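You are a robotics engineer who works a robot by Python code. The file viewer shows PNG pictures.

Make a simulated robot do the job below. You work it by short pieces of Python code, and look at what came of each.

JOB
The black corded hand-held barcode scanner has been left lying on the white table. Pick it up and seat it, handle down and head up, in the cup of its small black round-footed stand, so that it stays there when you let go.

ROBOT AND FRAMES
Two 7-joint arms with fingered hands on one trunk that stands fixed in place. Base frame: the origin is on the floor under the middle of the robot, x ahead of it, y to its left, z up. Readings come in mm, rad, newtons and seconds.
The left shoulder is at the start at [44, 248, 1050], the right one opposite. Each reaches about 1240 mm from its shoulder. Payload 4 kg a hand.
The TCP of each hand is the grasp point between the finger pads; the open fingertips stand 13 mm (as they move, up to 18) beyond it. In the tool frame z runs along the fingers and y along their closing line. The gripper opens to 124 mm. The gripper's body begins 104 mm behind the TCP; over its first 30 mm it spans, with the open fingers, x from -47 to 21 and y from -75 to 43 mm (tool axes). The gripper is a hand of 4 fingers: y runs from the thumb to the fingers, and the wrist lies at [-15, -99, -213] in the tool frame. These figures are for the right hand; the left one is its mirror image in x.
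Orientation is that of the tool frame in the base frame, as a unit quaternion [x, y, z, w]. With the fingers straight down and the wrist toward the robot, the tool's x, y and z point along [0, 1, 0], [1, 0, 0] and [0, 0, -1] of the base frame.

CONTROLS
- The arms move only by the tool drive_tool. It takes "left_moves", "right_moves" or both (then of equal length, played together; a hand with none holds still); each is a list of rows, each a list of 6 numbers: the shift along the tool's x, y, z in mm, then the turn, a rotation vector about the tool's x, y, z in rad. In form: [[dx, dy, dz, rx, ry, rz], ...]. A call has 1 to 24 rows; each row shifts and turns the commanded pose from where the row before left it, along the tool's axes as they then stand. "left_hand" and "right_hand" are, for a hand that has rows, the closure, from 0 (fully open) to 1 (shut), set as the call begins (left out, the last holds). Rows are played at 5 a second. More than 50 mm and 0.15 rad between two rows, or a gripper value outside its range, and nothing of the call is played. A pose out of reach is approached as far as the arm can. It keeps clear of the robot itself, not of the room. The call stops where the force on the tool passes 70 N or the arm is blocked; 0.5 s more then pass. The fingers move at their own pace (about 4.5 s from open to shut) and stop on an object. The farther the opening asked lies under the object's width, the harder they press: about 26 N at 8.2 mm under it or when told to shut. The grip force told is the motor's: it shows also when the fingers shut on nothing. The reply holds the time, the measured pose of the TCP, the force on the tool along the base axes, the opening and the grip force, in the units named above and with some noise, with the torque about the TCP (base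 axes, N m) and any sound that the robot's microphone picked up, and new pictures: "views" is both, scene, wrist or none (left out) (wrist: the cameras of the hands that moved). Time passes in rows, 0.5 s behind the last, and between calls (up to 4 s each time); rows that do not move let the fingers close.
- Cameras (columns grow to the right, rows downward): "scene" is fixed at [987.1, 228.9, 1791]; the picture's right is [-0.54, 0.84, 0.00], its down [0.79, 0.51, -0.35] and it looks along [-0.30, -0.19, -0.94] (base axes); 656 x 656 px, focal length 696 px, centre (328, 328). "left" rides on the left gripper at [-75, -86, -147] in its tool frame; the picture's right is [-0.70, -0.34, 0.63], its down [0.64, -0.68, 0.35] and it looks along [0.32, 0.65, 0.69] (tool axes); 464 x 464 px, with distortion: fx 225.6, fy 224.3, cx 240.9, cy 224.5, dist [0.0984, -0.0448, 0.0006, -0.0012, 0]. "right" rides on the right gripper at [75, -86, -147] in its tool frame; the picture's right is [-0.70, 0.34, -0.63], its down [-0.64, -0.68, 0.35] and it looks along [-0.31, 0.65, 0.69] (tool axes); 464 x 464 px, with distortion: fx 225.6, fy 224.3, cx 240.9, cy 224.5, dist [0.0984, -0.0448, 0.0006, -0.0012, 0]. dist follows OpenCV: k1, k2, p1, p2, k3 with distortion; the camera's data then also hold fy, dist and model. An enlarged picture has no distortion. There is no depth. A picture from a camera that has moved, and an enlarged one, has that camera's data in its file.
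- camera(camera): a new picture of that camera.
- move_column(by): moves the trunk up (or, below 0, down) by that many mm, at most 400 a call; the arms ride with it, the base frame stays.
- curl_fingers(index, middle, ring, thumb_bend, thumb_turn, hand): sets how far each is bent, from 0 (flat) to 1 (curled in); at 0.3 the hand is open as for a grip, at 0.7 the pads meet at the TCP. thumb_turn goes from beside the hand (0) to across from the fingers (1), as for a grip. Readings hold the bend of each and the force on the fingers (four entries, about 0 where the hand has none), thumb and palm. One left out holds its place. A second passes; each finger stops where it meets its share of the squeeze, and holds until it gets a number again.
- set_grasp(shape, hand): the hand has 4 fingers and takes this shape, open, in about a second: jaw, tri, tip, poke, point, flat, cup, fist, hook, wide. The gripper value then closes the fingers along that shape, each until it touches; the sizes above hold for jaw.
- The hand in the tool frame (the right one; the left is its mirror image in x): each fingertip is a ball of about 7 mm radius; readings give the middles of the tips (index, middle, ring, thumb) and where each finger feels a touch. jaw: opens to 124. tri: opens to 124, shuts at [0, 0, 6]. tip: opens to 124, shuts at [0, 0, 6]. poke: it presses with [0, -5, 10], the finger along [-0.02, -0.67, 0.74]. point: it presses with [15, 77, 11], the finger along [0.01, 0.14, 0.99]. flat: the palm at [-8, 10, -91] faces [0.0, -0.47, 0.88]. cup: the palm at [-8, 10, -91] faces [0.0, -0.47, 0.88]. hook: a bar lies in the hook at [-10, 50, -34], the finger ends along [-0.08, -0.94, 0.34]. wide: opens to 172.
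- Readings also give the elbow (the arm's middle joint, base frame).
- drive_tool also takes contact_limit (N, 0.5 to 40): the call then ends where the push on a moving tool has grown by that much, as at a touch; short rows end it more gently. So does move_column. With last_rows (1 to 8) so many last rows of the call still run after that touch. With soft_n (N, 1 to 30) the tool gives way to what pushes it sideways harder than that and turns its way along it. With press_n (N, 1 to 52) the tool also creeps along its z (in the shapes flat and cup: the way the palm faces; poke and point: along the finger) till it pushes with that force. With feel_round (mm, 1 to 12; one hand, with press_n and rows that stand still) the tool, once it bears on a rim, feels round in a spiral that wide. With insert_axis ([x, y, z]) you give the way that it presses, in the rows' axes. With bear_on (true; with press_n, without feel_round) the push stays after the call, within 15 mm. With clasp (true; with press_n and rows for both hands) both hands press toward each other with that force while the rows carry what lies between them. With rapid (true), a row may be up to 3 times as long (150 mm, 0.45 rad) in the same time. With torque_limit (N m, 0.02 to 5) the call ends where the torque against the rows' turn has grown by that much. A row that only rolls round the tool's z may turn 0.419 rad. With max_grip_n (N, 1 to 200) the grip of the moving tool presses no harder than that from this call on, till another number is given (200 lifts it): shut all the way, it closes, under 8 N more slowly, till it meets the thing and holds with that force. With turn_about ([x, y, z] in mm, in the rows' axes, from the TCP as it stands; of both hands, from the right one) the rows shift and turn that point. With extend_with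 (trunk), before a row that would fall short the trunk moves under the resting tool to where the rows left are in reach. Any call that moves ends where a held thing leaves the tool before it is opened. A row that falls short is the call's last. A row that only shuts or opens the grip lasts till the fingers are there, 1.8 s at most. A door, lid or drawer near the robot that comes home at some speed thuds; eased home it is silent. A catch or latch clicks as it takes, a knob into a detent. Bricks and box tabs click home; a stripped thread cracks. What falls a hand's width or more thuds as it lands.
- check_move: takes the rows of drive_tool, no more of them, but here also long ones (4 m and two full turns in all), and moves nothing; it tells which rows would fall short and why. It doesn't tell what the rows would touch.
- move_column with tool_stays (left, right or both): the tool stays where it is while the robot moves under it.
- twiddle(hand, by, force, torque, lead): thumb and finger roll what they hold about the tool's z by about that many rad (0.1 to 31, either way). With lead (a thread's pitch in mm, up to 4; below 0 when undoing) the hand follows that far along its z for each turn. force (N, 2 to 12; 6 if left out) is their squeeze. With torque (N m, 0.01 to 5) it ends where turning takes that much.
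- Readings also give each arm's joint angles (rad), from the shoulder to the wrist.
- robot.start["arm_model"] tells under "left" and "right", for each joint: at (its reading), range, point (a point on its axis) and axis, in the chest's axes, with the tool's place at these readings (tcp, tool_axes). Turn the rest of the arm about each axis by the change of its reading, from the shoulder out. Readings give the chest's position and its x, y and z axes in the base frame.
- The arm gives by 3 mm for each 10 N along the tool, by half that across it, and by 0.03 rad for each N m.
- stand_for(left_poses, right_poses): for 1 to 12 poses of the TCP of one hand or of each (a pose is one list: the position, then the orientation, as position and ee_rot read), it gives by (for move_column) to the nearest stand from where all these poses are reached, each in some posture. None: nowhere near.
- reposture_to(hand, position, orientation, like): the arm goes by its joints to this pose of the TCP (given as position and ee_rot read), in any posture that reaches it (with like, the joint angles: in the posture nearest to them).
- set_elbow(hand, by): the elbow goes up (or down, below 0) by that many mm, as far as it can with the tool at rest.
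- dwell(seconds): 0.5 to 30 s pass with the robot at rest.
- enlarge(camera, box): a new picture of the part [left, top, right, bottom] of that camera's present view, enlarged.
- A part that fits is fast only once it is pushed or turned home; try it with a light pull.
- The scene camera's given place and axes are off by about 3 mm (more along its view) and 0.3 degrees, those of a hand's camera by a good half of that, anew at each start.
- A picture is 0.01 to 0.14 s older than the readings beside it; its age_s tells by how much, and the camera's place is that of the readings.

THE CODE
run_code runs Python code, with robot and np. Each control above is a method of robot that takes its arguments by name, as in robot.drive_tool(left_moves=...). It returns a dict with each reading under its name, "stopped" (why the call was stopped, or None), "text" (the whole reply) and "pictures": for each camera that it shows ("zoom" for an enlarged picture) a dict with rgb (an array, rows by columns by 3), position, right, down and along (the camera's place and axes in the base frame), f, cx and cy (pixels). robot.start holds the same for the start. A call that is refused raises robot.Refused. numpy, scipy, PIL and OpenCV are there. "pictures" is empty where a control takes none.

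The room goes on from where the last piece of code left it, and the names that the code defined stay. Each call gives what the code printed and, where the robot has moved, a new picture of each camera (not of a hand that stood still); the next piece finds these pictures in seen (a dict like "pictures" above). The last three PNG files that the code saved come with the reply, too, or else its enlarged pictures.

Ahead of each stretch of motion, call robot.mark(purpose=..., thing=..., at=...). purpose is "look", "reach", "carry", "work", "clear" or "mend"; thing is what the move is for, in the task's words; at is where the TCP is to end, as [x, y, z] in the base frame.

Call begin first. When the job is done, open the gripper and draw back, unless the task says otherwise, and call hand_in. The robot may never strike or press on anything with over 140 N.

Request:
begin()

```text
The code runs in /workdir/runs/start0.
clock: 0.0
left_position: [662.0, 405.1, 1101.5]
left_ee_rot: [0.707, 0.707, -0.001, 0.0]
left_ft_force: [0.6, -0.7, -0.5]
left_moment: [-0.02, 0.0, 0.03]
left_grip_width: 123.7
left_gripper_force: 0.1
left_shape: jaw
left_bend: [0.3, 0.3, 0.3, 0.3, 0.98]
left_finger forces: [0.0, 0.0, 0.0, 0.0, 0.1, 0.1]
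left_fingertips: [[-8.5, 68.7, 5.0], [10.1, 68.8, 5.0], [26.0, 69.1, 0.4], [-0.1, -68.9, 1.7]]
left_joint angles: [1.337, 0.942, -0.414, 1.997, 1.134, -1.95, 0.632]
left_elbow: [351.0, 658.8, 957.4]
right_position: [588.2, -235.7, 1063.1]
right_ee_rot: [0.707, 0.707, -0.002, 0.0]
right_ft_force: [1.2, -0.9, 0.1]
right_moment: [0.03, 0.0, -0.02]
right_grip_width: 123.7
right_gripper_force: 0.0
right_shape: jaw
right_bend: [0.3, 0.3, 0.3, 0.3, 0.98]
right_finger forces: [0.0, 0.0, 0.0, 0.1, 0.0, 0.0]
right_fingertips: [[7.9, 69.4, 4.7], [-9.4, 68.6, 5.3], [-25.7, 70.4, 0.6], [0.0, -68.7, 0.7]]
right_joint angles: [1.466, 0.831, -0.66, 2.257, 1.183, -2.016, 1.061]
right_elbow: [405.4, -615.0, 980.2]
trunk travel left (down, up): [-214.0, 264.0]
chest position: [9.9, 0.3, 1054.8]
chest axes: [[0.9853, -0.0001, -0.1709], [0.0, 1.0, -0.0007], [0.1709, 0.0007, 0.9853]]
at 0 s; pictures: scene, right, left
```

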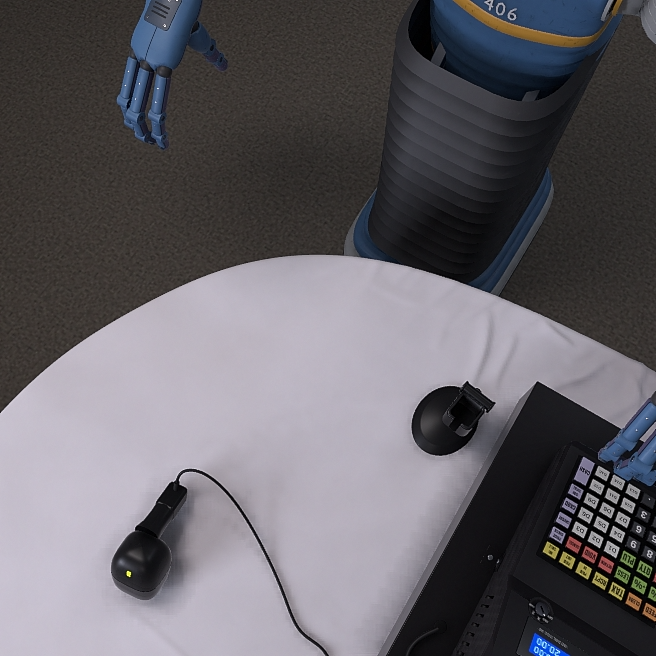

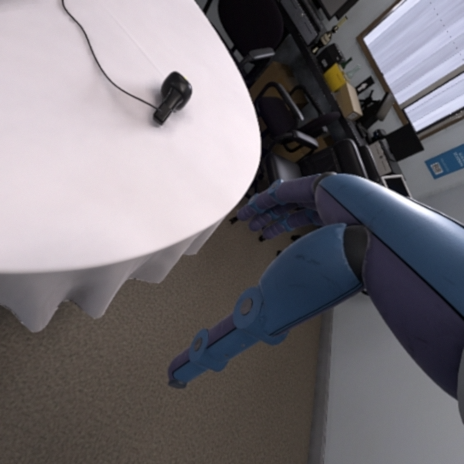

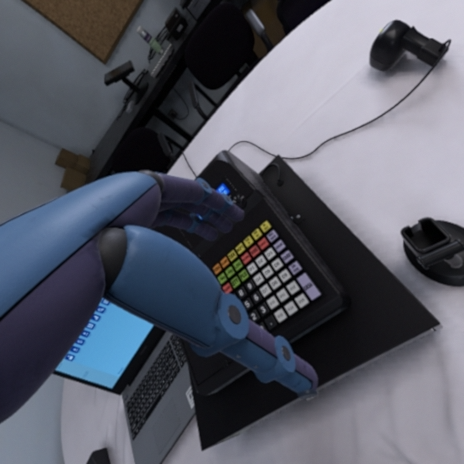

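```python
from PIL import Image
import json
print(robot.start.keys())
P0=robot.start['pictures']
for k,v in P0.items():
    print(k,{a:b for a,b in v.items() if a!='rgb'})
print(robot.start['arm_model'])
Z={}
def zoom(name,cam,box):
    r=robot.enlarge(camera=cam,box=box)
    p=r['pictures']['zoom']; Z[name]=p
    Image.fromarray(p['rgb']).save(name+'.png')
    print(name,p['rgb'].shape,{a:b for a,b in p.items() if a!='rgb'})
    return p
zoom('s_scan','scene',[80,455,230,605])
zoom('s_stand','scene',[398,360,508,470])
zoom('l_stand','left',[384,205,464,295])
```

```text
dict_keys(['stopped', 'text', 'clock', 'left_position', 'left_ee_rot', 'left_ft_force', 'left_moment', 'left_grip_width', 'left_gripper_force', 'left_shape', 'left_bend', 'left_finger forces', 'left_fingertips', 'left_joint angles', 'left_elbow', 'right_position', 'right_ee_rot', 'right_ft_force', 'right_moment', 'right_grip_width', 'right_gripper_force', 'right_shape', 'right_bend', 'right_finger forces', 'right_fingertips', 'right_joint angles', 'right_elbow', 'trunk travel left (down, up)', 'chest position', 'chest axes', 'pictures', 'arm_model'])
scene {'position': array([ 987.1,  228.9, 1791. ]), 'right': array([-0.5408,  0.8411,  0.    ]), 'down': array([ 0.787 ,  0.506 , -0.3529]), 'along': array([-0.2969, -0.1909, -0.9356]), 'f': 696.0, 'cx': 328.0, 'cy': 328.0, 'age_s': 0.044}
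right {'position': array([ 502.6, -158.6, 1210.8]), 'right': array([ 0.3378, -0.6958,  0.6338]), 'down': array([-0.6827, -0.6448, -0.3439]), 'along': array([ 0.648 , -0.3165, -0.6929]), 'f': 225.6, 'cx': 240.9, 'cy': 224.5, 'fy': 224.3, 'dist': array([ 0.0984, -0.0448,  0.0006, -0.0012,  0.    ]), 'model': 'radial', 'age_s': 0.042}
left {'position': array([ 575. ,  329.8, 1248. ]), 'right': array([-0.338 , -0.696 , -0.6335]), 'down': array([-0.6821,  0.6449, -0.3446]), 'along': array([ 0.6484,  0.3156, -0.6929]), 'f': 225.6, 'cx': 240.9, 'cy': 224.5, 'fy': 224.3, 'dist': array([ 0.0984, -0.0448,  0.0006, -0.0012,  0.    ]), 'model': 'radial', 'age_s': 0.03}
{'left': {'at': [1.33745, 0.943, -0.41294, 1.99718, 1.13516, -1.94901, 0.63251], 'range': [[-1.15192, 2.96706], [-0.40143, 2.56563], [-2.56563, 2.56563], [0.03491, 2.51327], [-2.86234, 2.86234], [-2.00713, 2.00713], [-3.00197, 3.00197]], 'point': [[34.4, 162.0, 1.4], [34.3, 247.3, 1.5], [123.6, 373.6, -19.1], [351.0, 659.6, -37.4], [414.8, 598.5, 93.5], [493.2, 419.0, 354.6], [533.5, 419.0, 317.1]], 'axis': [[0.0001, -1.0, -0.0007], [0.2262, -0.0007, 0.9741], [-0.5721, -0.8095, 0.1323], [0.6313, -0.5376, -0.559], [-0.2401, 0.5499, -0.8], [-0.4022, -0.8064, -0.4336], [-0.7324, -0.0007, 0.6808]], 'slides': [False, False, False, False, False, False, False], 'tcp': [628.1, 404.2, 162.0], 'tool_axes': [[-0.0003, 1.0, 0.0008], [0.9845, 0.0002, 0.1752], [0.1752, 0.0008, -0.9845]]}, 'right': {'at': [1.4659, 0.8313, -0.66026, 2.25723, 1.18316, -2.0162, 1.06116], 'range': [[-1.15192, 2.96706], [-0.40143, 2.56563], [-2.56563, 2.56563], [0.03491, 2.51327], [-2.86234, 2.86234], [-2.00713, 2.00713], [-3.00197, 3.00197]], 'point': [[34.4, -163.5, 1.2], [34.4, -248.8, 1.1], [139.0, -364.0, -9.4], [402.5, -617.8, -7.0], [431.4, -508.2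, 102.9], [426.3, -251.1, 304.0], [466.6, -251.1, 266.5]], 'axis': [[0.0001, -1.0, -0.0007], [-0.0997, 0.0007, -0.995], [0.6707, -0.7386, -0.0677], [-0.5194, -0.5329, 0.668], [-0.0155, 0.7875, 0.6161], [0.5947, -0.4881, 0.6389], [0.7321, 0.0004, -0.6812]], 'slides': [False, False, False, False, False, False, False], 'tcp': [561.1, -236.0, 111.4], 'tool_axes': [[-0.0001, 1.0, 0.0005], [0.9846, 0.0, 0.1747], [0.1747, 0.0005, -0.9846]]}}
s_scan (656, 656, 3) {'position': array([ 987.1,  228.9, 1791. ]), 'right': array([-0.5408,  0.8411,  0.    ]), 'down': array([ 0.787 ,  0.506 , -0.3529]), 'along': array([-0.2969, -0.1909, -0.9356]), 'f': 3044.0, 'cx': 1084.6, 'cy': -555.4, 'age_s': 0.044}
s_stand (656, 656, 3) {'position': array([ 987.1,  228.9, 1791. ]), 'right': array([-0.5408,  0.8411,  0.    ]), 'down': array([ 0.787 ,  0.506 , -0.3529]), 'along': array([-0.2969, -0.1909, -0.9356]), 'f': 4150.9, 'cx': -417.5, 'cy': -190.8, 'age_s': 0.044}
l_stand (464, 464, 3) {'position': array([ 575. ,  329.8, 1248. ]), 'right': array([-0.338 , -0.696 , -0.6335]), 'down': array([-0.6821,  0.6449, -0.3446]), 'along': array([ 0.6484,  0.3156, -0.6929]), 'f': 1196.6, 'cx': -699.0, 'cy': 101.1, 'age_s': 0.03}
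at 0 s; pictures: s_scan.png, s_stand.png, l_stand.png
```

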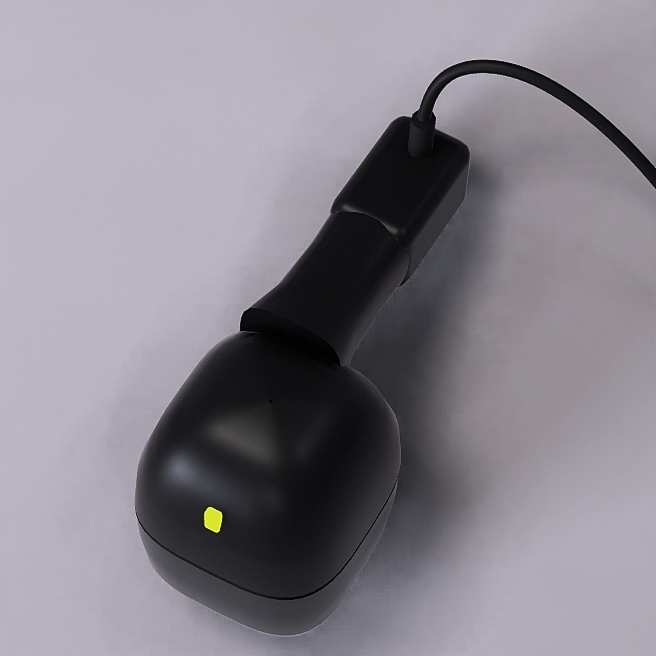

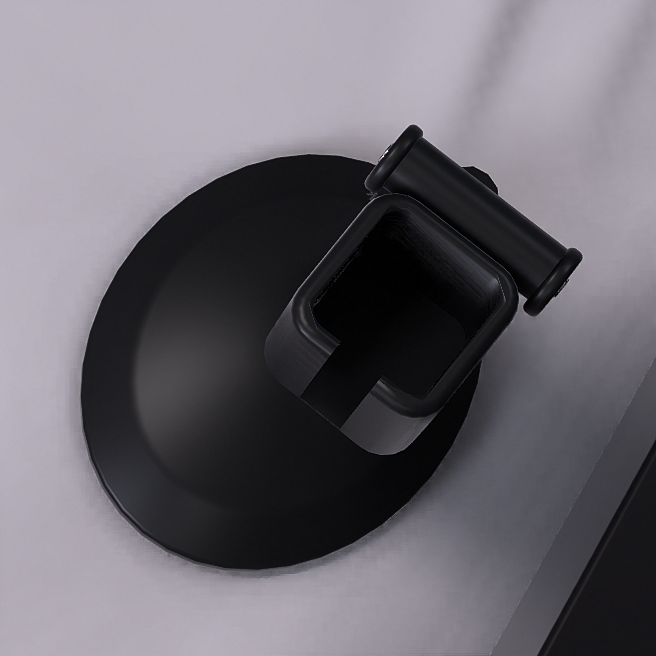

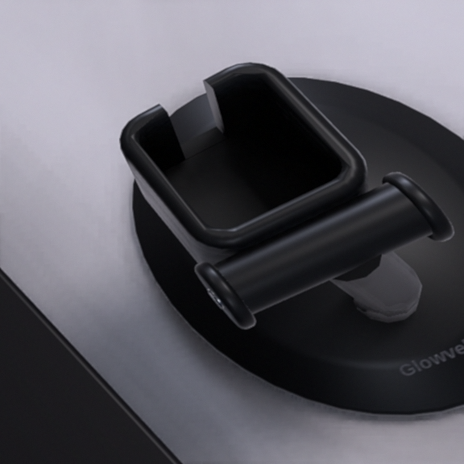

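```python
def bright(name,g=0.5,scale=1):
    a=Z[name]['rgb'].astype(float)/255
    im=Image.fromarray((a**g*255).astype(np.uint8))
    if scale!=1: im=im.resize((int(im.width*scale),int(im.height*scale)),Image.LANCZOS)
    im.save(name+'.png')
zoom('l_scan','left',[362,0,458,96]);bright('l_scan',0.55,2)
zoom('r_scan','right',[137,63,207,133]);bright('r_scan',0.55,2)
bright('s_stand',0.45,1.5)
```

```text
l_scan (464, 464, 3) {'position': array([ 575. ,  329.8, 1248. ]), 'right': array([-0.338 , -0.696 , -0.6335]), 'down': array([-0.6821,  0.6449, -0.3446]), 'along': array([ 0.6484,  0.3156, -0.6929]), 'f': 1077.5, 'cx': -550.1, 'cy': 1051.8, 'age_s': 0.03}
r_scan (464, 464, 3) {'position': array([ 502.6, -158.6, 1210.8]), 'right': array([ 0.3378, -0.6958,  0.6338]), 'down': array([-0.6827, -0.6448, -0.3439]), 'along': array([ 0.648 , -0.3165, -0.6929]), 'f': 1534.0, 'cx': 685.3, 'cy': 1068.0, 'age_s': 0.042}
at 0 s; pictures: l_scan.png, r_scan.png, s_stand.png
```

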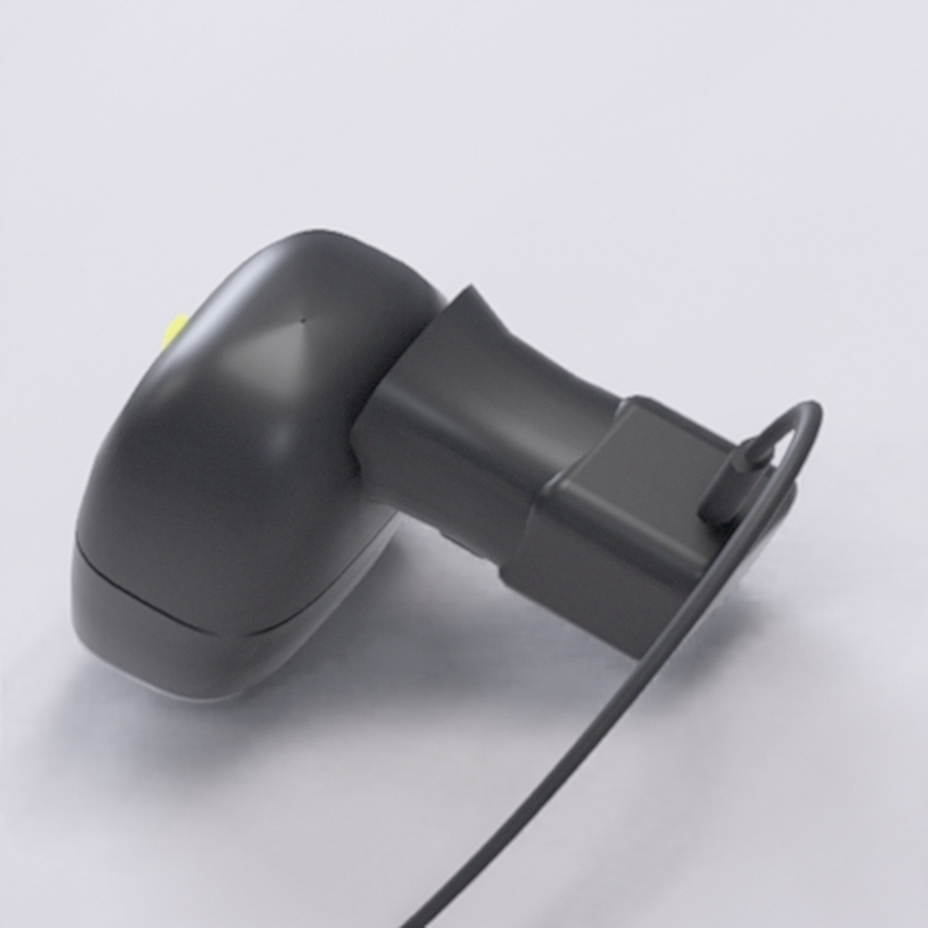

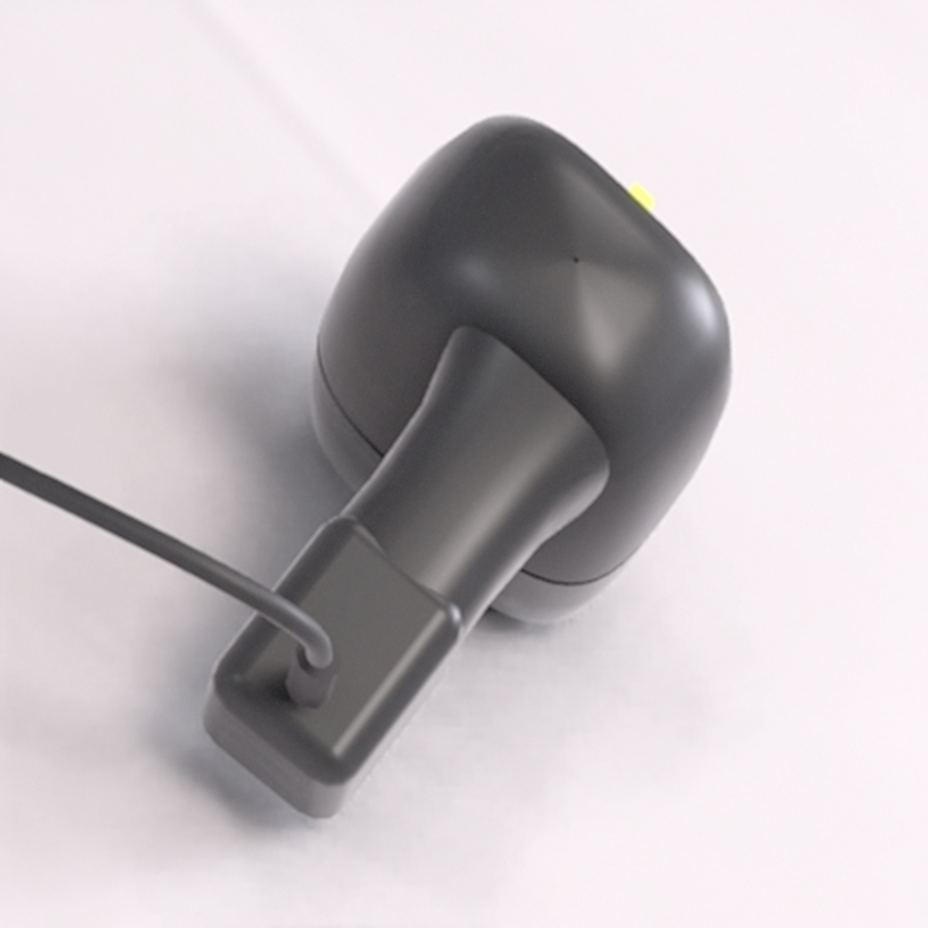

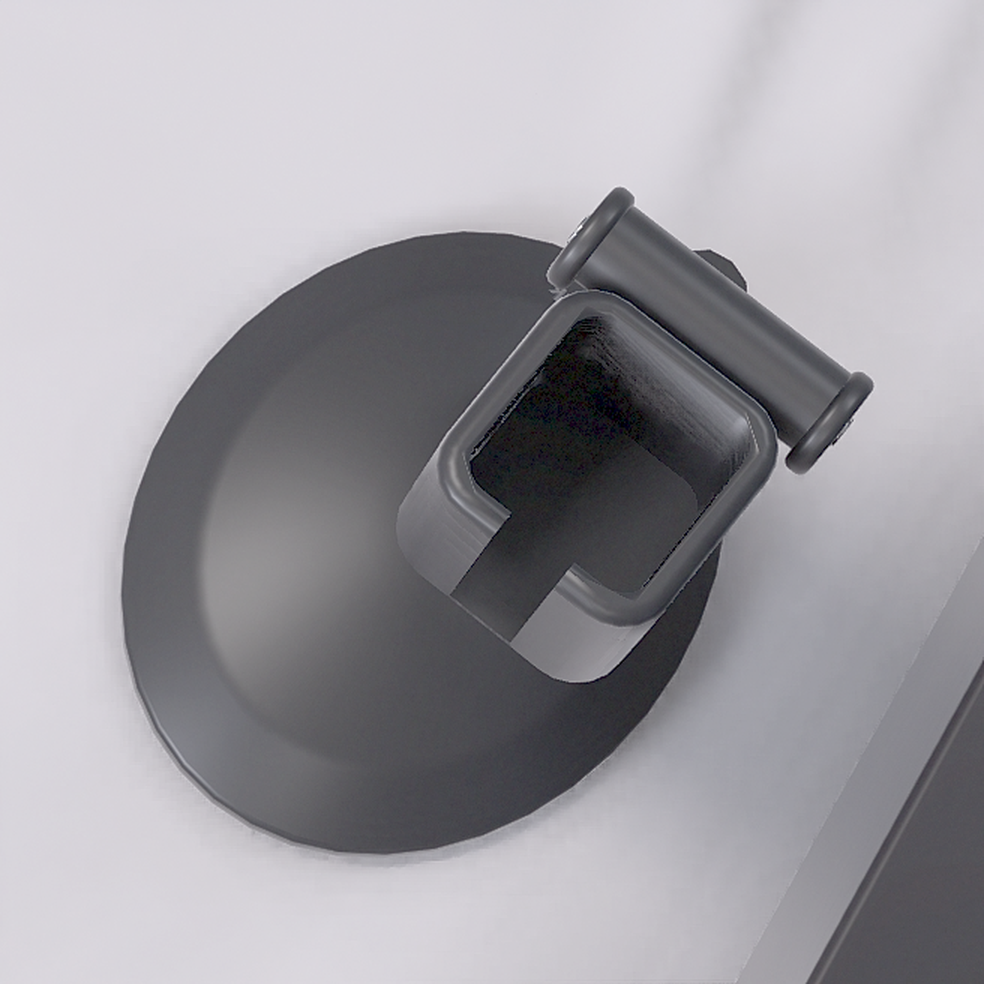

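```python
import cv2
from scipy.spatial.transform import Rotation as Rot
np.set_printoptions(precision=3,suppress=True)
def ray(p,uv):
    u,v=uv
    if 'dist' in p:
        K=np.array([[p['f'],0,p['cx']],[0,p['fy'],p['cy']],[0,0,1]])
        x,y=cv2.undistortPoints(np.array([[[u,v]]],float),K,np.array(p['dist']))[0,0]
    else:
        x=(u-p['cx'])/p['f'];y=(v-p['cy'])/p['f']
    d=np.array(p['along'])+x*np.array(p['right'])+y*np.array(p['down'])
    return np.array(p['position'],float),d/np.linalg.norm(d)
def proj(p,X):
    X=np.atleast_2d(X)-p['position']
    c=np.stack([X@p['right'],X@p['down'],X@p['along']],1)
    if 'dist' in p:
        K=np.array([[p['f'],0,p['cx']],[0,p['fy'],p['cy']],[0,0,1]])
        return cv2.projectPoints(c,np.zeros(3),np.zeros(3),K,np.array(p['dist']))[0][:,0]
    return np.stack([p['cx']+p['f']*c[:,0]/c[:,2],p['cy']+p['f']*c[:,1]/c[:,2]],1)
def tri(*obs):
    A=np.zeros((3,3));b=np.zeros(3);rs=[]
    for p,uv in obs:
        o,d=ray(Z[p] if isinstance(p,str) else p,uv);M=np.eye(3)-np.outer(d,d);A+=M;b+=M@o;rs.append((o,M))
    X=np.linalg.solve(A,b)
    return X,np.array([np.linalg.norm(M@(X-o)) for o,M in rs])
def onz(p,uv,z):
    o,d=ray(Z[p] if isinstance(p,str) else p,uv);return o+d*(z-o[2])/d[2]
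h=lambda u,v,s=2:((u+.5)/s-.5,(v+.5)/s-.5)
print('pole',tri(('s_scan',(271,401)),('l_scan',h(303,320)),('r_scan',h(576,260))))
print('led',tri(('s_scan',(212,519)),('l_scan',h(175,332)),('r_scan',h(642,197))))
print('cablebase',tri(('s_scan',(420,149)),('l_scan',h(718,510)),('r_scan',h(307,690))))
print('cable boot top',tri(('s_scan',(424,118)),('l_scan',h(752,455)),('r_scan',h(314,657))))
print('neck corner -y',tri(('s_scan',(243,311)),('l_scan',h(471,286)),('r_scan',h(607,460))))
print('neck corner +y',tri(('s_scan',(336,352)),('l_scan',h(378,385)),('r_scan',h(463,326))))
print('foot top corner -y',tri(('s_scan',(335,210)),('l_scan',h(635,400)),('r_scan',h(457,612))))
print('foot top corner +y',tri(('s_scan',(400,238)),('l_scan',h(555,487)),('r_scan',h(345,520))))
print('slot -y inner top',tri(('s_stand',h(511,515,1.5)),('l_stand',(213,88))))
print('slot +y inner top',tri(('s_stand',h(573,565,1.5)),('l_stand',(169,113))))
print('screw +y',tri(('s_stand',h(842,432,1.5)),('l_stand',(215,298))))
bright('l_stand',0.45,2)
bright('s_scan',0.45,1.5)
zoom('l_stand2','left',[374,200,464,290]);bright('l_stand2',0.45,2)
```

```text
pole (array([1074.035,   -7.245,  834.168]), array([1.374, 1.602, 1.245]))
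led (array([1110.355,   -2.01 ,  830.799]), array([1.356, 1.219, 0.954]))
cablebase (array([990.163, -27.529, 782.198]), array([1.108, 0.989, 0.516]))
cable boot top (array([981.576, -28.325, 797.052]), array([0.815, 1.079, 0.781]))
neck corner -y (array([1058.986,  -34.299,  818.574]), array([0.901, 1.454, 1.159]))
neck corner +y (array([1051.789,   -3.337,  822.375]), array([2.639, 3.514, 2.374]))
foot top corner -y (array([1019.765,  -35.293,  796.251]), array([1.289, 1.198, 0.139]))
foot top corner +y (array([1015.285,  -12.296,  797.197]), array([1.337, 1.58 , 0.855]))
slot -y inner top (array([707.311, 255.661, 858.328]), array([0.366, 0.366]))
slot +y inner top (array([708.79 , 267.543, 857.51 ]), array([0.501, 0.501]))
screw +y (array([664.974, 293.281, 847.74 ]), array([0.885, 0.885]))
l_stand2 (464, 464, 3) {'position': array([ 575. ,  329.8, 1248. ]), 'right': array([-0.338, -0.696, -0.633]), 'down': array([-0.682,  0.645, -0.345]), 'along': array([ 0.648,  0.316, -0.693]), 'f': 1190.8, 'cx': -670.2, 'cy': 126.9, 'age_s': 0.03}
at 0 s; pictures: l_stand.png, s_scan.png, l_stand2.png
```

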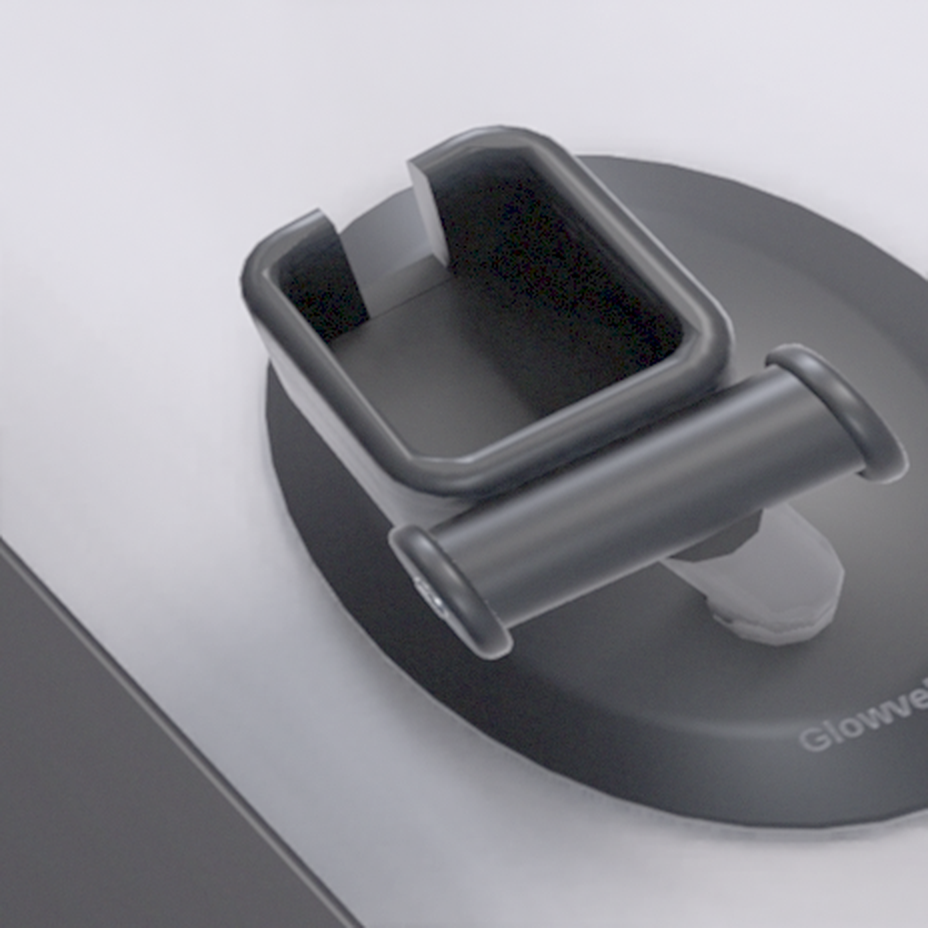

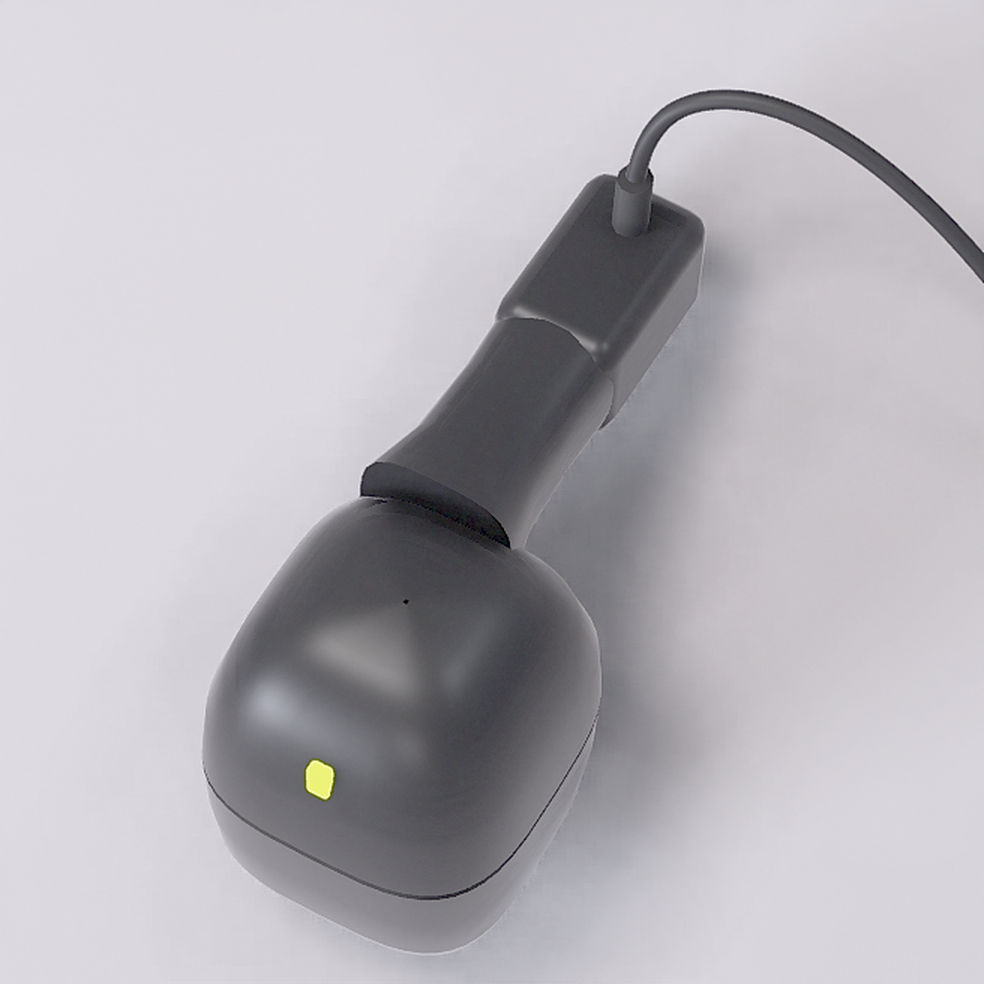

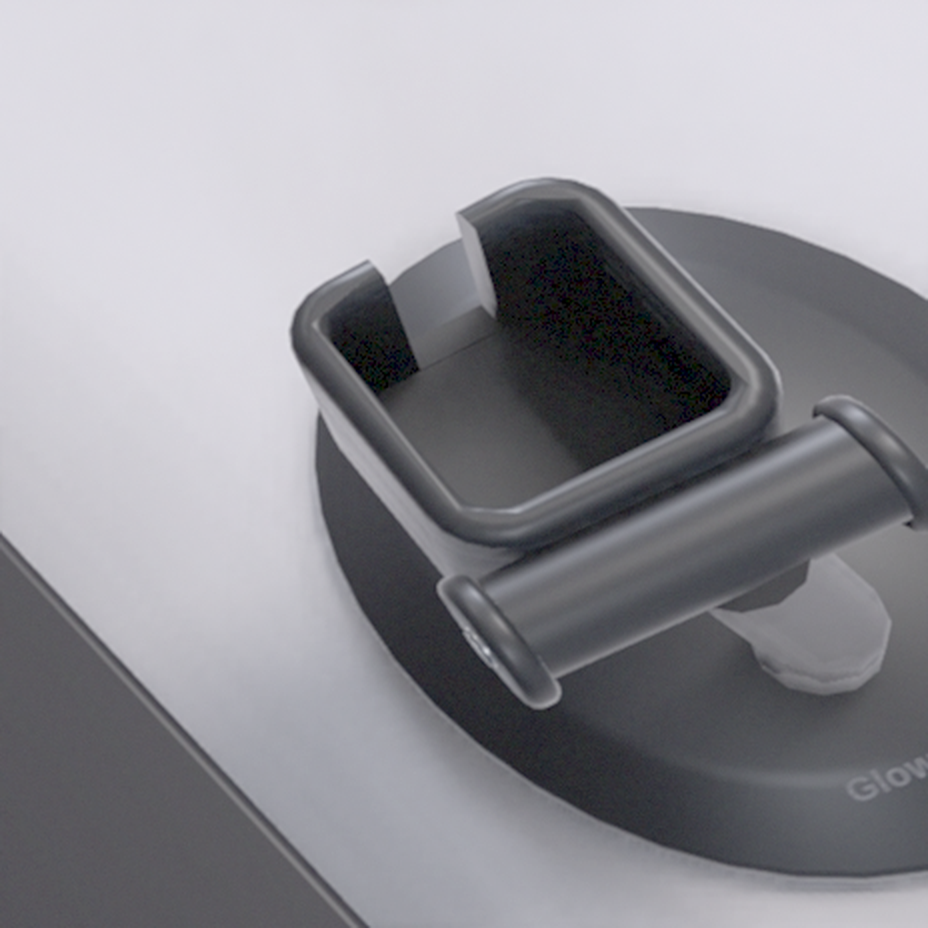

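```python
def crop(name,box,scale,out,g=0.45,pts=None,lines=None,p=None,grid=None):
    p=p or Z[name]
    a=((p['rgb'].astype(float)/255)**g*255).astype(np.uint8)
    l,t,r,b=box
    im=cv2.resize(a[t:b,l:r],None,fx=scale,fy=scale,interpolation=cv2.INTER_CUBIC)
    f=lambda q:(int(round(((q[0]-l+.5)*scale-.5)*16)),int(round(((q[1]-t+.5)*scale-.5)*16)))
    if grid:
        for u in range((l//grid+1)*grid,r,grid):
            cv2.putText(im,str(u),(f((u,t))[0]//16-10,12),0,0.4,(255,0,0),1)
            for v in range((t//grid+1)*grid,b,grid):
                cv2.circle(im,f((u,v)),20,(255,0,0),-1,cv2.LINE_AA,4)
        for v in range((t//grid+1)*grid,b,grid):
            cv2.putText(im,str(v),(0,f((l,v))[1]//16+4),0,0.4,(255,0,0),1)
    cols=[(255,0,0),(0,255,0),(0,160,255),(255,255,0),(255,0,255),(0,255,255)]
    if lines:
        for i,L in enumerate(lines):
            q=proj(p,np.array(L))
            for a_,b_ in zip(q[:-1],q[1:]): cv2.line(im,f(a_),f(b_),cols[i%6],1,cv2.LINE_AA,4)
    if pts is not None:
        for q in proj(p,np.array(pts)): cv2.circle(im,f(q),40,(255,0,0),-1,cv2.LINE_AA,4)
    Image.fromarray(im).save(out+'.png')
print('slot outer bottom -y',tri(('s_stand',h(450,594,1.5)),('l_stand',h(434,254))))
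print('slot outer top -y',tri(('s_stand',h(495,533,1.5)),('l_stand',h(407,162))))
print('slot outer top +y',tri(('s_stand',h(557,585,1.5)),('l_stand',h(319,208))))
crop('s_stand',(250,170,540,470),3.4,'a',grid=20)
crop('l_stand',(105,45,385,285),3.8,'b',grid=20)
```

```text
slot outer bottom -y (array([711.337, 255.198, 816.653]), array([0.662, 0.662]))
slot outer top -y (array([710.8  , 255.276, 857.052]), array([0.652, 0.652]))
slot outer top +y (array([712.65 , 267.131, 856.804]), array([0.617, 0.617]))
at 0 s; pictures: a.png, b.png
```

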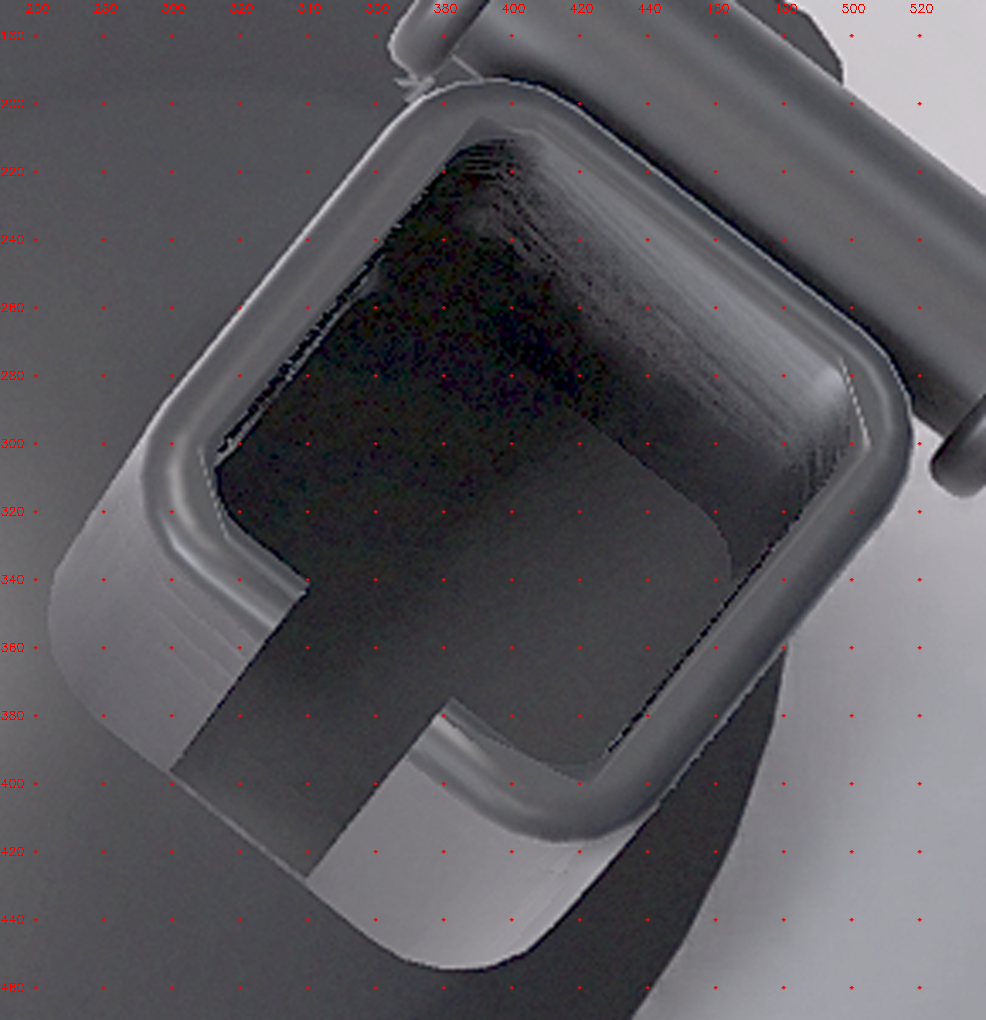

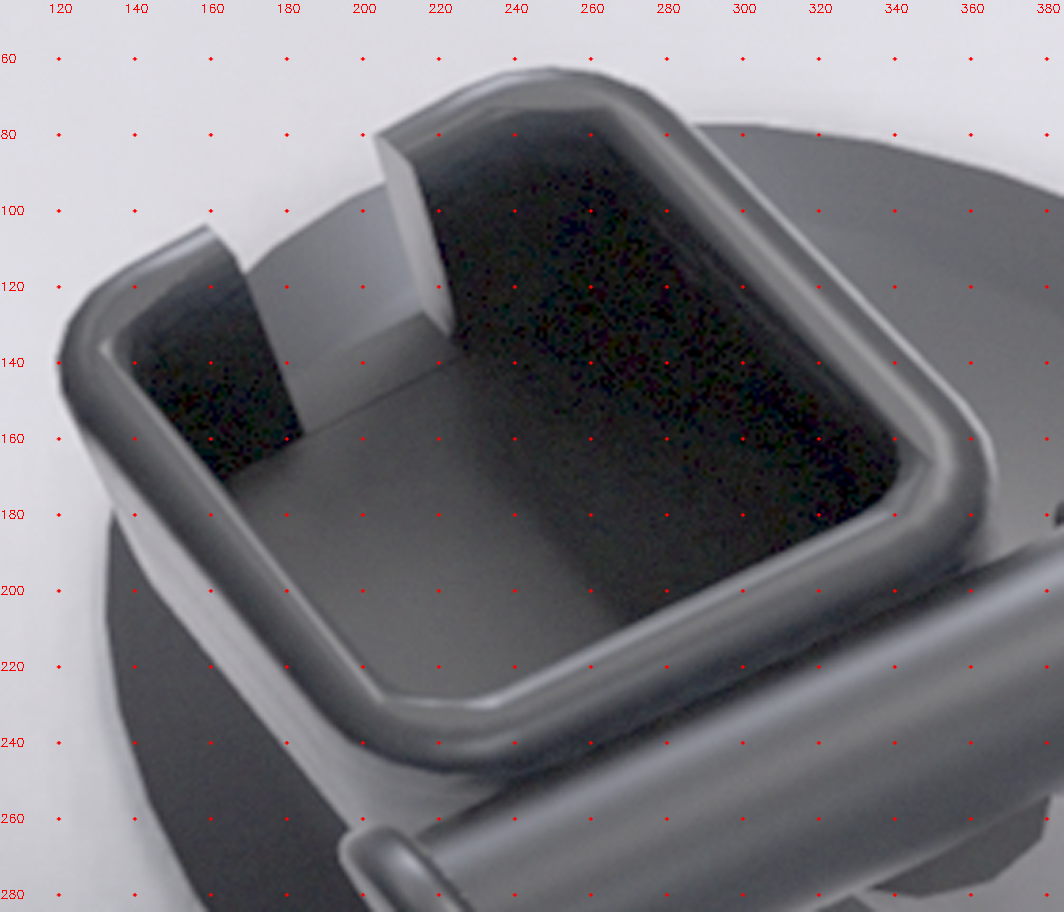

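```python
for nm,s,l in [('in A1',(391,204),(350,166)),('in A2',(407,208),(341,180)),('in B1',(497,275),(233,231)),('in B2',(505,300),(204,228)),('in C1',(424,399),(132,137)),('in D1',(316,327),(238,73)),('in D2',(309,302),(262,74))]:
    print(nm,tri(('s_stand',s),('l_stand',l)),onz('s_stand',s,858),onz('l_stand',l,858))
print('outer')
for s in [(365,205),(300,286),(514,318),(445,404),(420,201),(500,263),(322,363),(371,392)]:
    print(s,onz('s_stand',s,857))
for s in [(300,397),(340,428),(420,292),(456,319)]:
    print(s,onz('s_stand',s,817))
print('inner floor',onz('l_stand',(184,159),817),onz('l_stand',(226,138),817),onz('l_stand',(164,171),817))
# table height: cord on table & base
for zt in (740,750,760):
    pts=np.array([onz('s_stand',h(*s,1.5),zt) for s in [(122,600),(150,710),(250,815),(380,853),(520,820),(630,735),(716,580),(465,232),(300,283),(180,405)]])
    pl=np.array([onz('l_stand',h(*s),zt) for s in [(265,410),(300,550),(420,690),(600,795),(780,828),(910,812),(620,155),(780,185),(920,260)]])
    for q in (pts,pl):
        A=np.c_[2*q[:,:2],np.ones(len(q))];c=np.linalg.lstsq(A,(q[:,:2]**2).sum(1),rcond=None)[0]
        print(zt,c[:2],np.sqrt(c[2]+c[0]**2+c[1]**2))
crop('s_scan',(300,90,500,310),4.5,'a',grid=20)
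crop('l_scan',(230,180,430,350),5,'b',grid=20)
crop('r_scan',(85,240,255,420),5.5,'c',grid=20)
```

```text
in A1 (array([671.96 , 249.498, 857.672]), array([0.349, 0.349])) [671.934 249.168 858.   ] [671.995 249.897 858.   ]
in A2 (array([670.528, 253.165, 856.823]), array([0.414, 0.414])) [670.768 252.75  858.   ] [670.376 253.787 858.   ]
in B1 (array([673.861, 278.893, 857.943]), array([1.068, 1.068])) [673.551 277.872 858.   ] [674.145 279.928 858.   ]
in B2 (array([678.248, 283.215, 858.522]), array([1.068, 1.068])) [677.763 282.223 858.   ] [678.675 284.184 858.   ]
in C1 (array([708.641, 278.442, 858.801]), array([0.864, 0.864])) [708.159 277.655 858.   ] [709.143 279.172 858.   ]
in D1 (array([706.92 , 248.909, 858.152]), array([0.164, 0.164])) [706.815 248.758 858.   ] [707.022 249.034 858.   ]
in D2 (array([702.88 , 245.066, 858.38 ]), array([0.572, 0.572])) [702.552 244.538 858.   ] [703.184 245.529 858.   ]
outer
(365, 205) [675.071 244.229 857.   ]
(300, 286) [700.07  240.966 857.   ]
(514, 318) [680.053 286.03  857.   ]
(445, 404) [706.287 282.294 857.   ]
(420, 201) [667.323 254.507 857.   ]
(500, 263) [670.33  277.157 857.   ]
(322, 363) [713.133 254.044 857.   ]
(371, 392) [712.979 266.746 857.   ]
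(300, 397) [711.441 254.734 817.   ]
(340, 428) [712.833 266.379 817.   ]
(420, 292) [673.476 266.455 817.   ]
(456, 319) [674.638 276.9   817.   ]
inner floor [709.01  268.726 817.   ] [707.23  256.643 817.   ] [709.388 275.022 817.   ]
740 [685.746 246.912] 51.72925904964756
740 [684.835 246.107] 54.49436504696127
750 [688.613 246.741] 51.237068192848064
750 [682.673 247.754] 53.42164132556688
760 [691.481 246.569] 50.74487733605461
760 [680.511 249.402] 52.34891760416683
at 0 s; pictures: a.png, b.png, c.png
```

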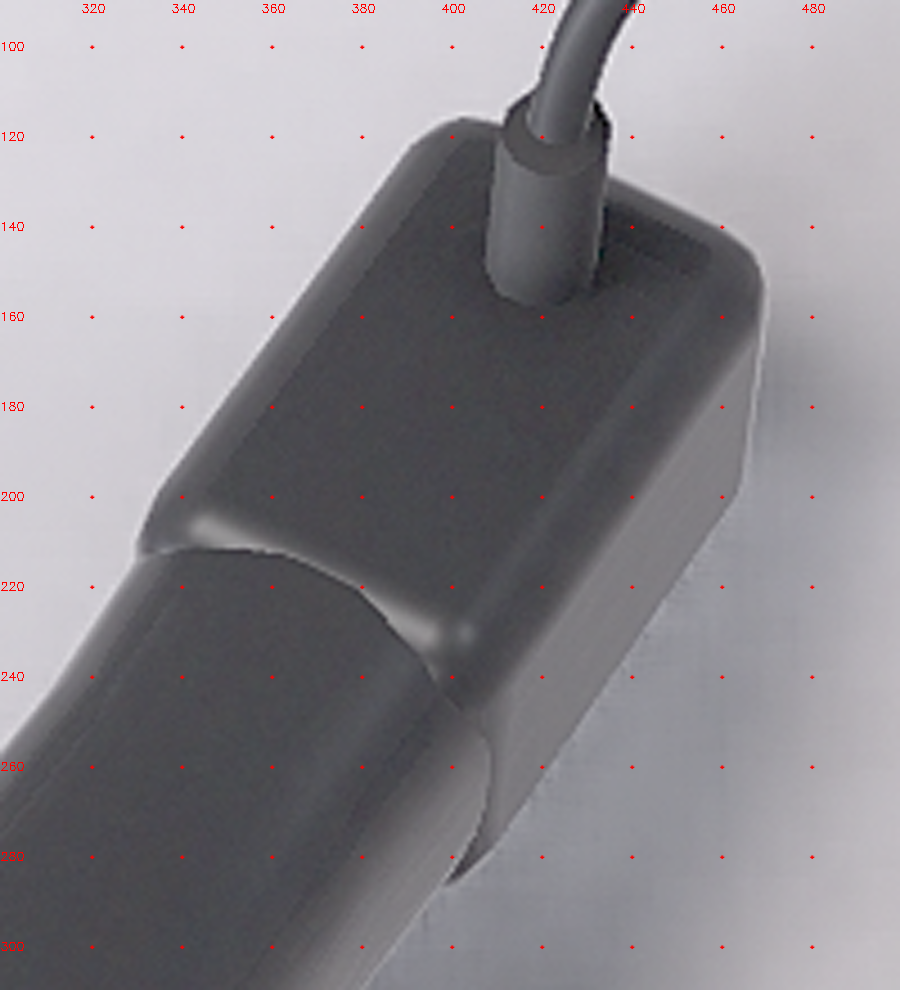

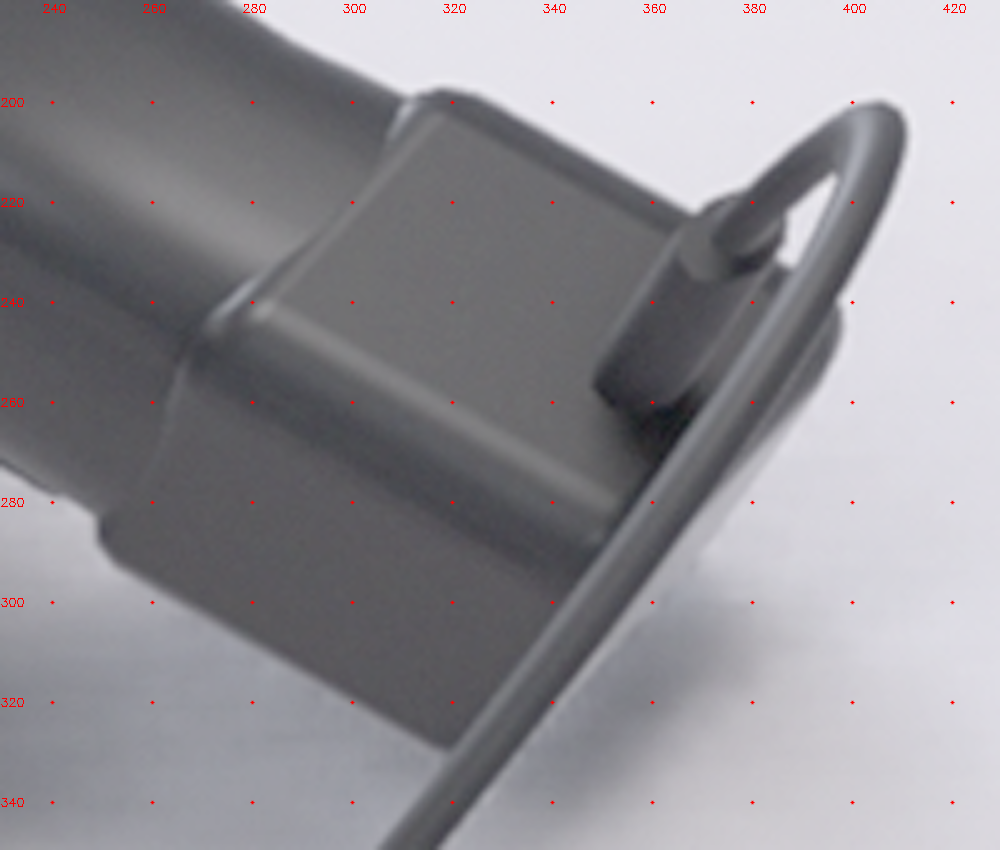

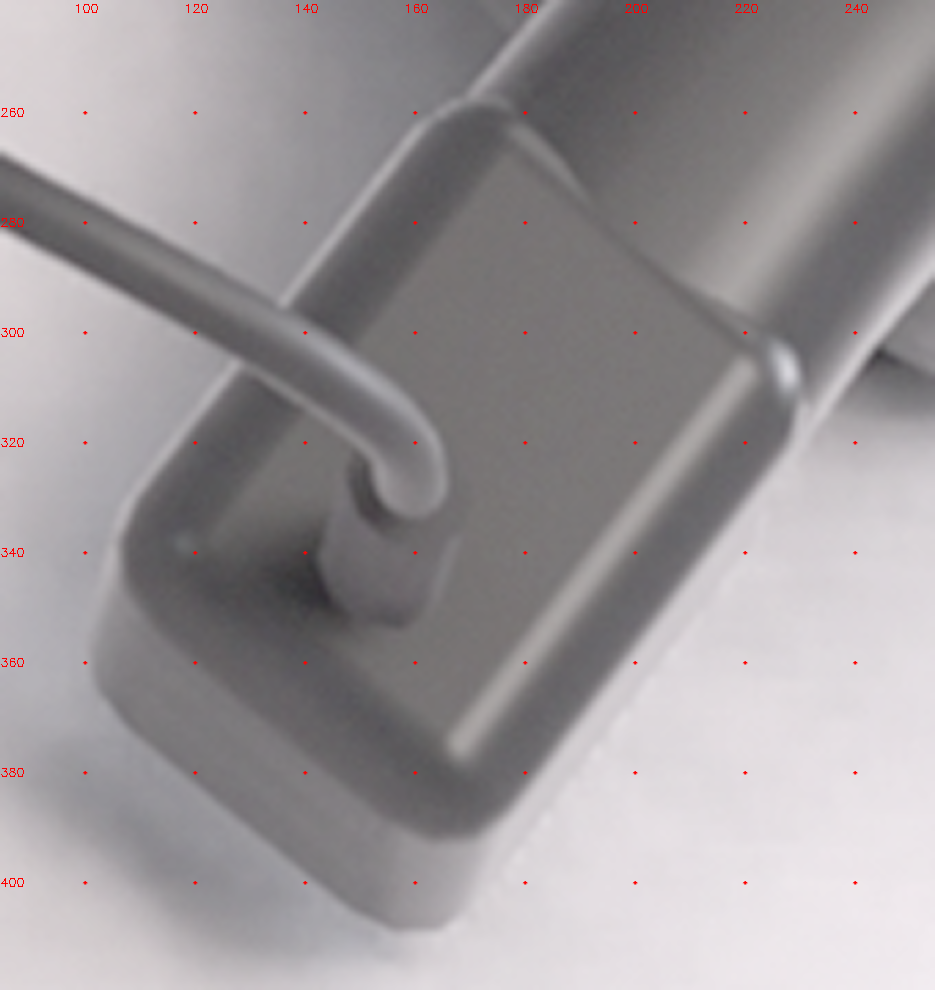

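```python
from scipy.optimize import least_squares
from scipy.spatial import ConvexHull
import itertools
SG=np.array(list(itertools.product([-1,1],repeat=3)))
def sdist(poly,q):
    H=ConvexHull(poly);V=poly[H.vertices];out=[]
    for p in q:
        a=V;b=np.roll(V,-1,0);t=np.clip(((p-a)*(b-a)).sum(1)/((b-a)**2).sum(1),0,1)
        d=np.linalg.norm(a+t[:,None]*(b-a)-p,axis=1).min()
        ins=(H.equations[:,:2]@p+H.equations[:,2]).max()<0
        out.append(-d if ins else d)
    return np.array(out)
def boxres(p,pts,C,R,half,r,sh=(0,0)):
    X=C+(SG*(half-r))@R.T
    k=((C-p['position'])@p['along'])/p['f']
    # rectify to a virtual camera looking at C
    w=C-p['position'];D=np.linalg.norm(w);w=w/D;e1=np.cross(p['down'],w);e1/=np.linalg.norm(e1);e2=np.cross(w,e1)
    Y=X-p['position'];poly=np.c_[Y@e1,Y@e2]/(Y@w)[:,None]*D
    d=np.array([ray(p,q)[1] for q in pts]);q=np.c_[d@e1,d@e2]/(d@w)[:,None]*D+np.array(sh)
    return sdist(poly,q)-r
sil={'s_scan':[(331,210),(335,199),(360,166),(380,139),(391,123),(402,116),(440,131),(458,139),(467,147),(469,158),(466.5,180),(463,199),(440,233),(420,261),(407,278),(400,285)],
'l_scan':[(312,199),(318,197),(326,199),(340,207),(360,218),(397,244),(394,255),(380,275),(370,288),(318,329),(300,319),(280,307.5),(255,293),(249,286)],
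'r_scan':[(171,257),(159,262),(150,275),(120,317),(106.5,336),(103.5,350),(101,362),(108,372),(130,389),(150,404),(160,408),(168,405),(174,395)]}
def Rsc(yaw,pit,roll=0): # columns: u (to head), s (lateral), n (back)
    return Rot.from_euler('ZYX',[yaw,-pit,roll]).as_matrix()
def shifted(p,s):
    q=dict(p);q['position']=p['position']+s[0]*p['right']+s[1]*p['down'];return q
feat={'pole':[(271,401),h(303,320),h(576,260)],'led':[(212,519),h(175,332),h(642,197)],'boot':[(423,119),(376,227),(156,330)]}
def res(x):
    C=x[:3];R=Rsc(x[3],x[4],x[5]);half=x[6:9];r=x[9];o=[]
    for i,k in enumerate(sil):
        p=shifted(Z[k],x[10+2*i:12+2*i])
        o+=list(boxres(p,sil[k],C,R,half,r)/0.3)
        for j,f in enumerate(feat):
            X=C+R@np.array([x[16+2*j],0,x[17+2*j]]);oo,d=ray(p,feat[f][i]);o+=list(np.cross(X-oo,d)/(0.3 if j==0 else 0.6))
    o+=list(x[10:16]/np.array([5,5,2.5,2.5,2.5,2.5]));o.append(x[5]/0.03)
    return np.array(o)
x0=np.r_[1005,-24,772,0.22,0.45,0,22,15,16,4,np.zeros(6),90,25,120,5,-12,32]
s=least_squares(res,x0);x=s.x
print(x,np.degrees(x[3:6]),np.sqrt(np.mean(s.fun**2)))
Cf=x[:3];Rs=Rsc(*x[3:6]);half=x[6:9]
print('lowest',(Cf+(SG*(half-x[9]))@Rs.T)[:,2].min()-x[9])
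Zs={k:shifted(Z[k],x[10+2*i:12+2*i]) for i,k in enumerate(sil)}
def boxlines(C,R,half):
    L=[]
    for a,b in itertools.combinations(SG,2):
        if (a!=b).sum()==1:L.append([C+R@(a*half),C+R@(b*half)])
    return L
for k,o,sc,bx in (('s_scan','a',1.5,(0,0,656,656)),('l_scan','b',2.2,(0,60,464,400)),('r_scan','c',2.2,(50,30,420,440))):
    L=boxlines(Cf,Rs,half)+[[Cf+Rs@np.array([u,sy*half[1],sz*half[2]]) for sy,sz in((1,1),(1,-1),(-1,-1),(-1,1),(1,1))] for u in (40,60,80)]
    crop(k,bx,sc,o,lines=L,p=Zs[k])
```

```text
[999.504 -25.575 782.169   0.225   0.559  -0.039  21.076  13.636  13.192
   0.68    1.58   -8.129   5.56   -3.812  -0.179  -1.543  89.119  11.097
 117.984  -9.677  -9.932  30.317] [12.902 32.042 -2.217] 1.8158280960375714
lowest 759.6461305882177
at 0 s; pictures: a.png, b.png, c.png
```

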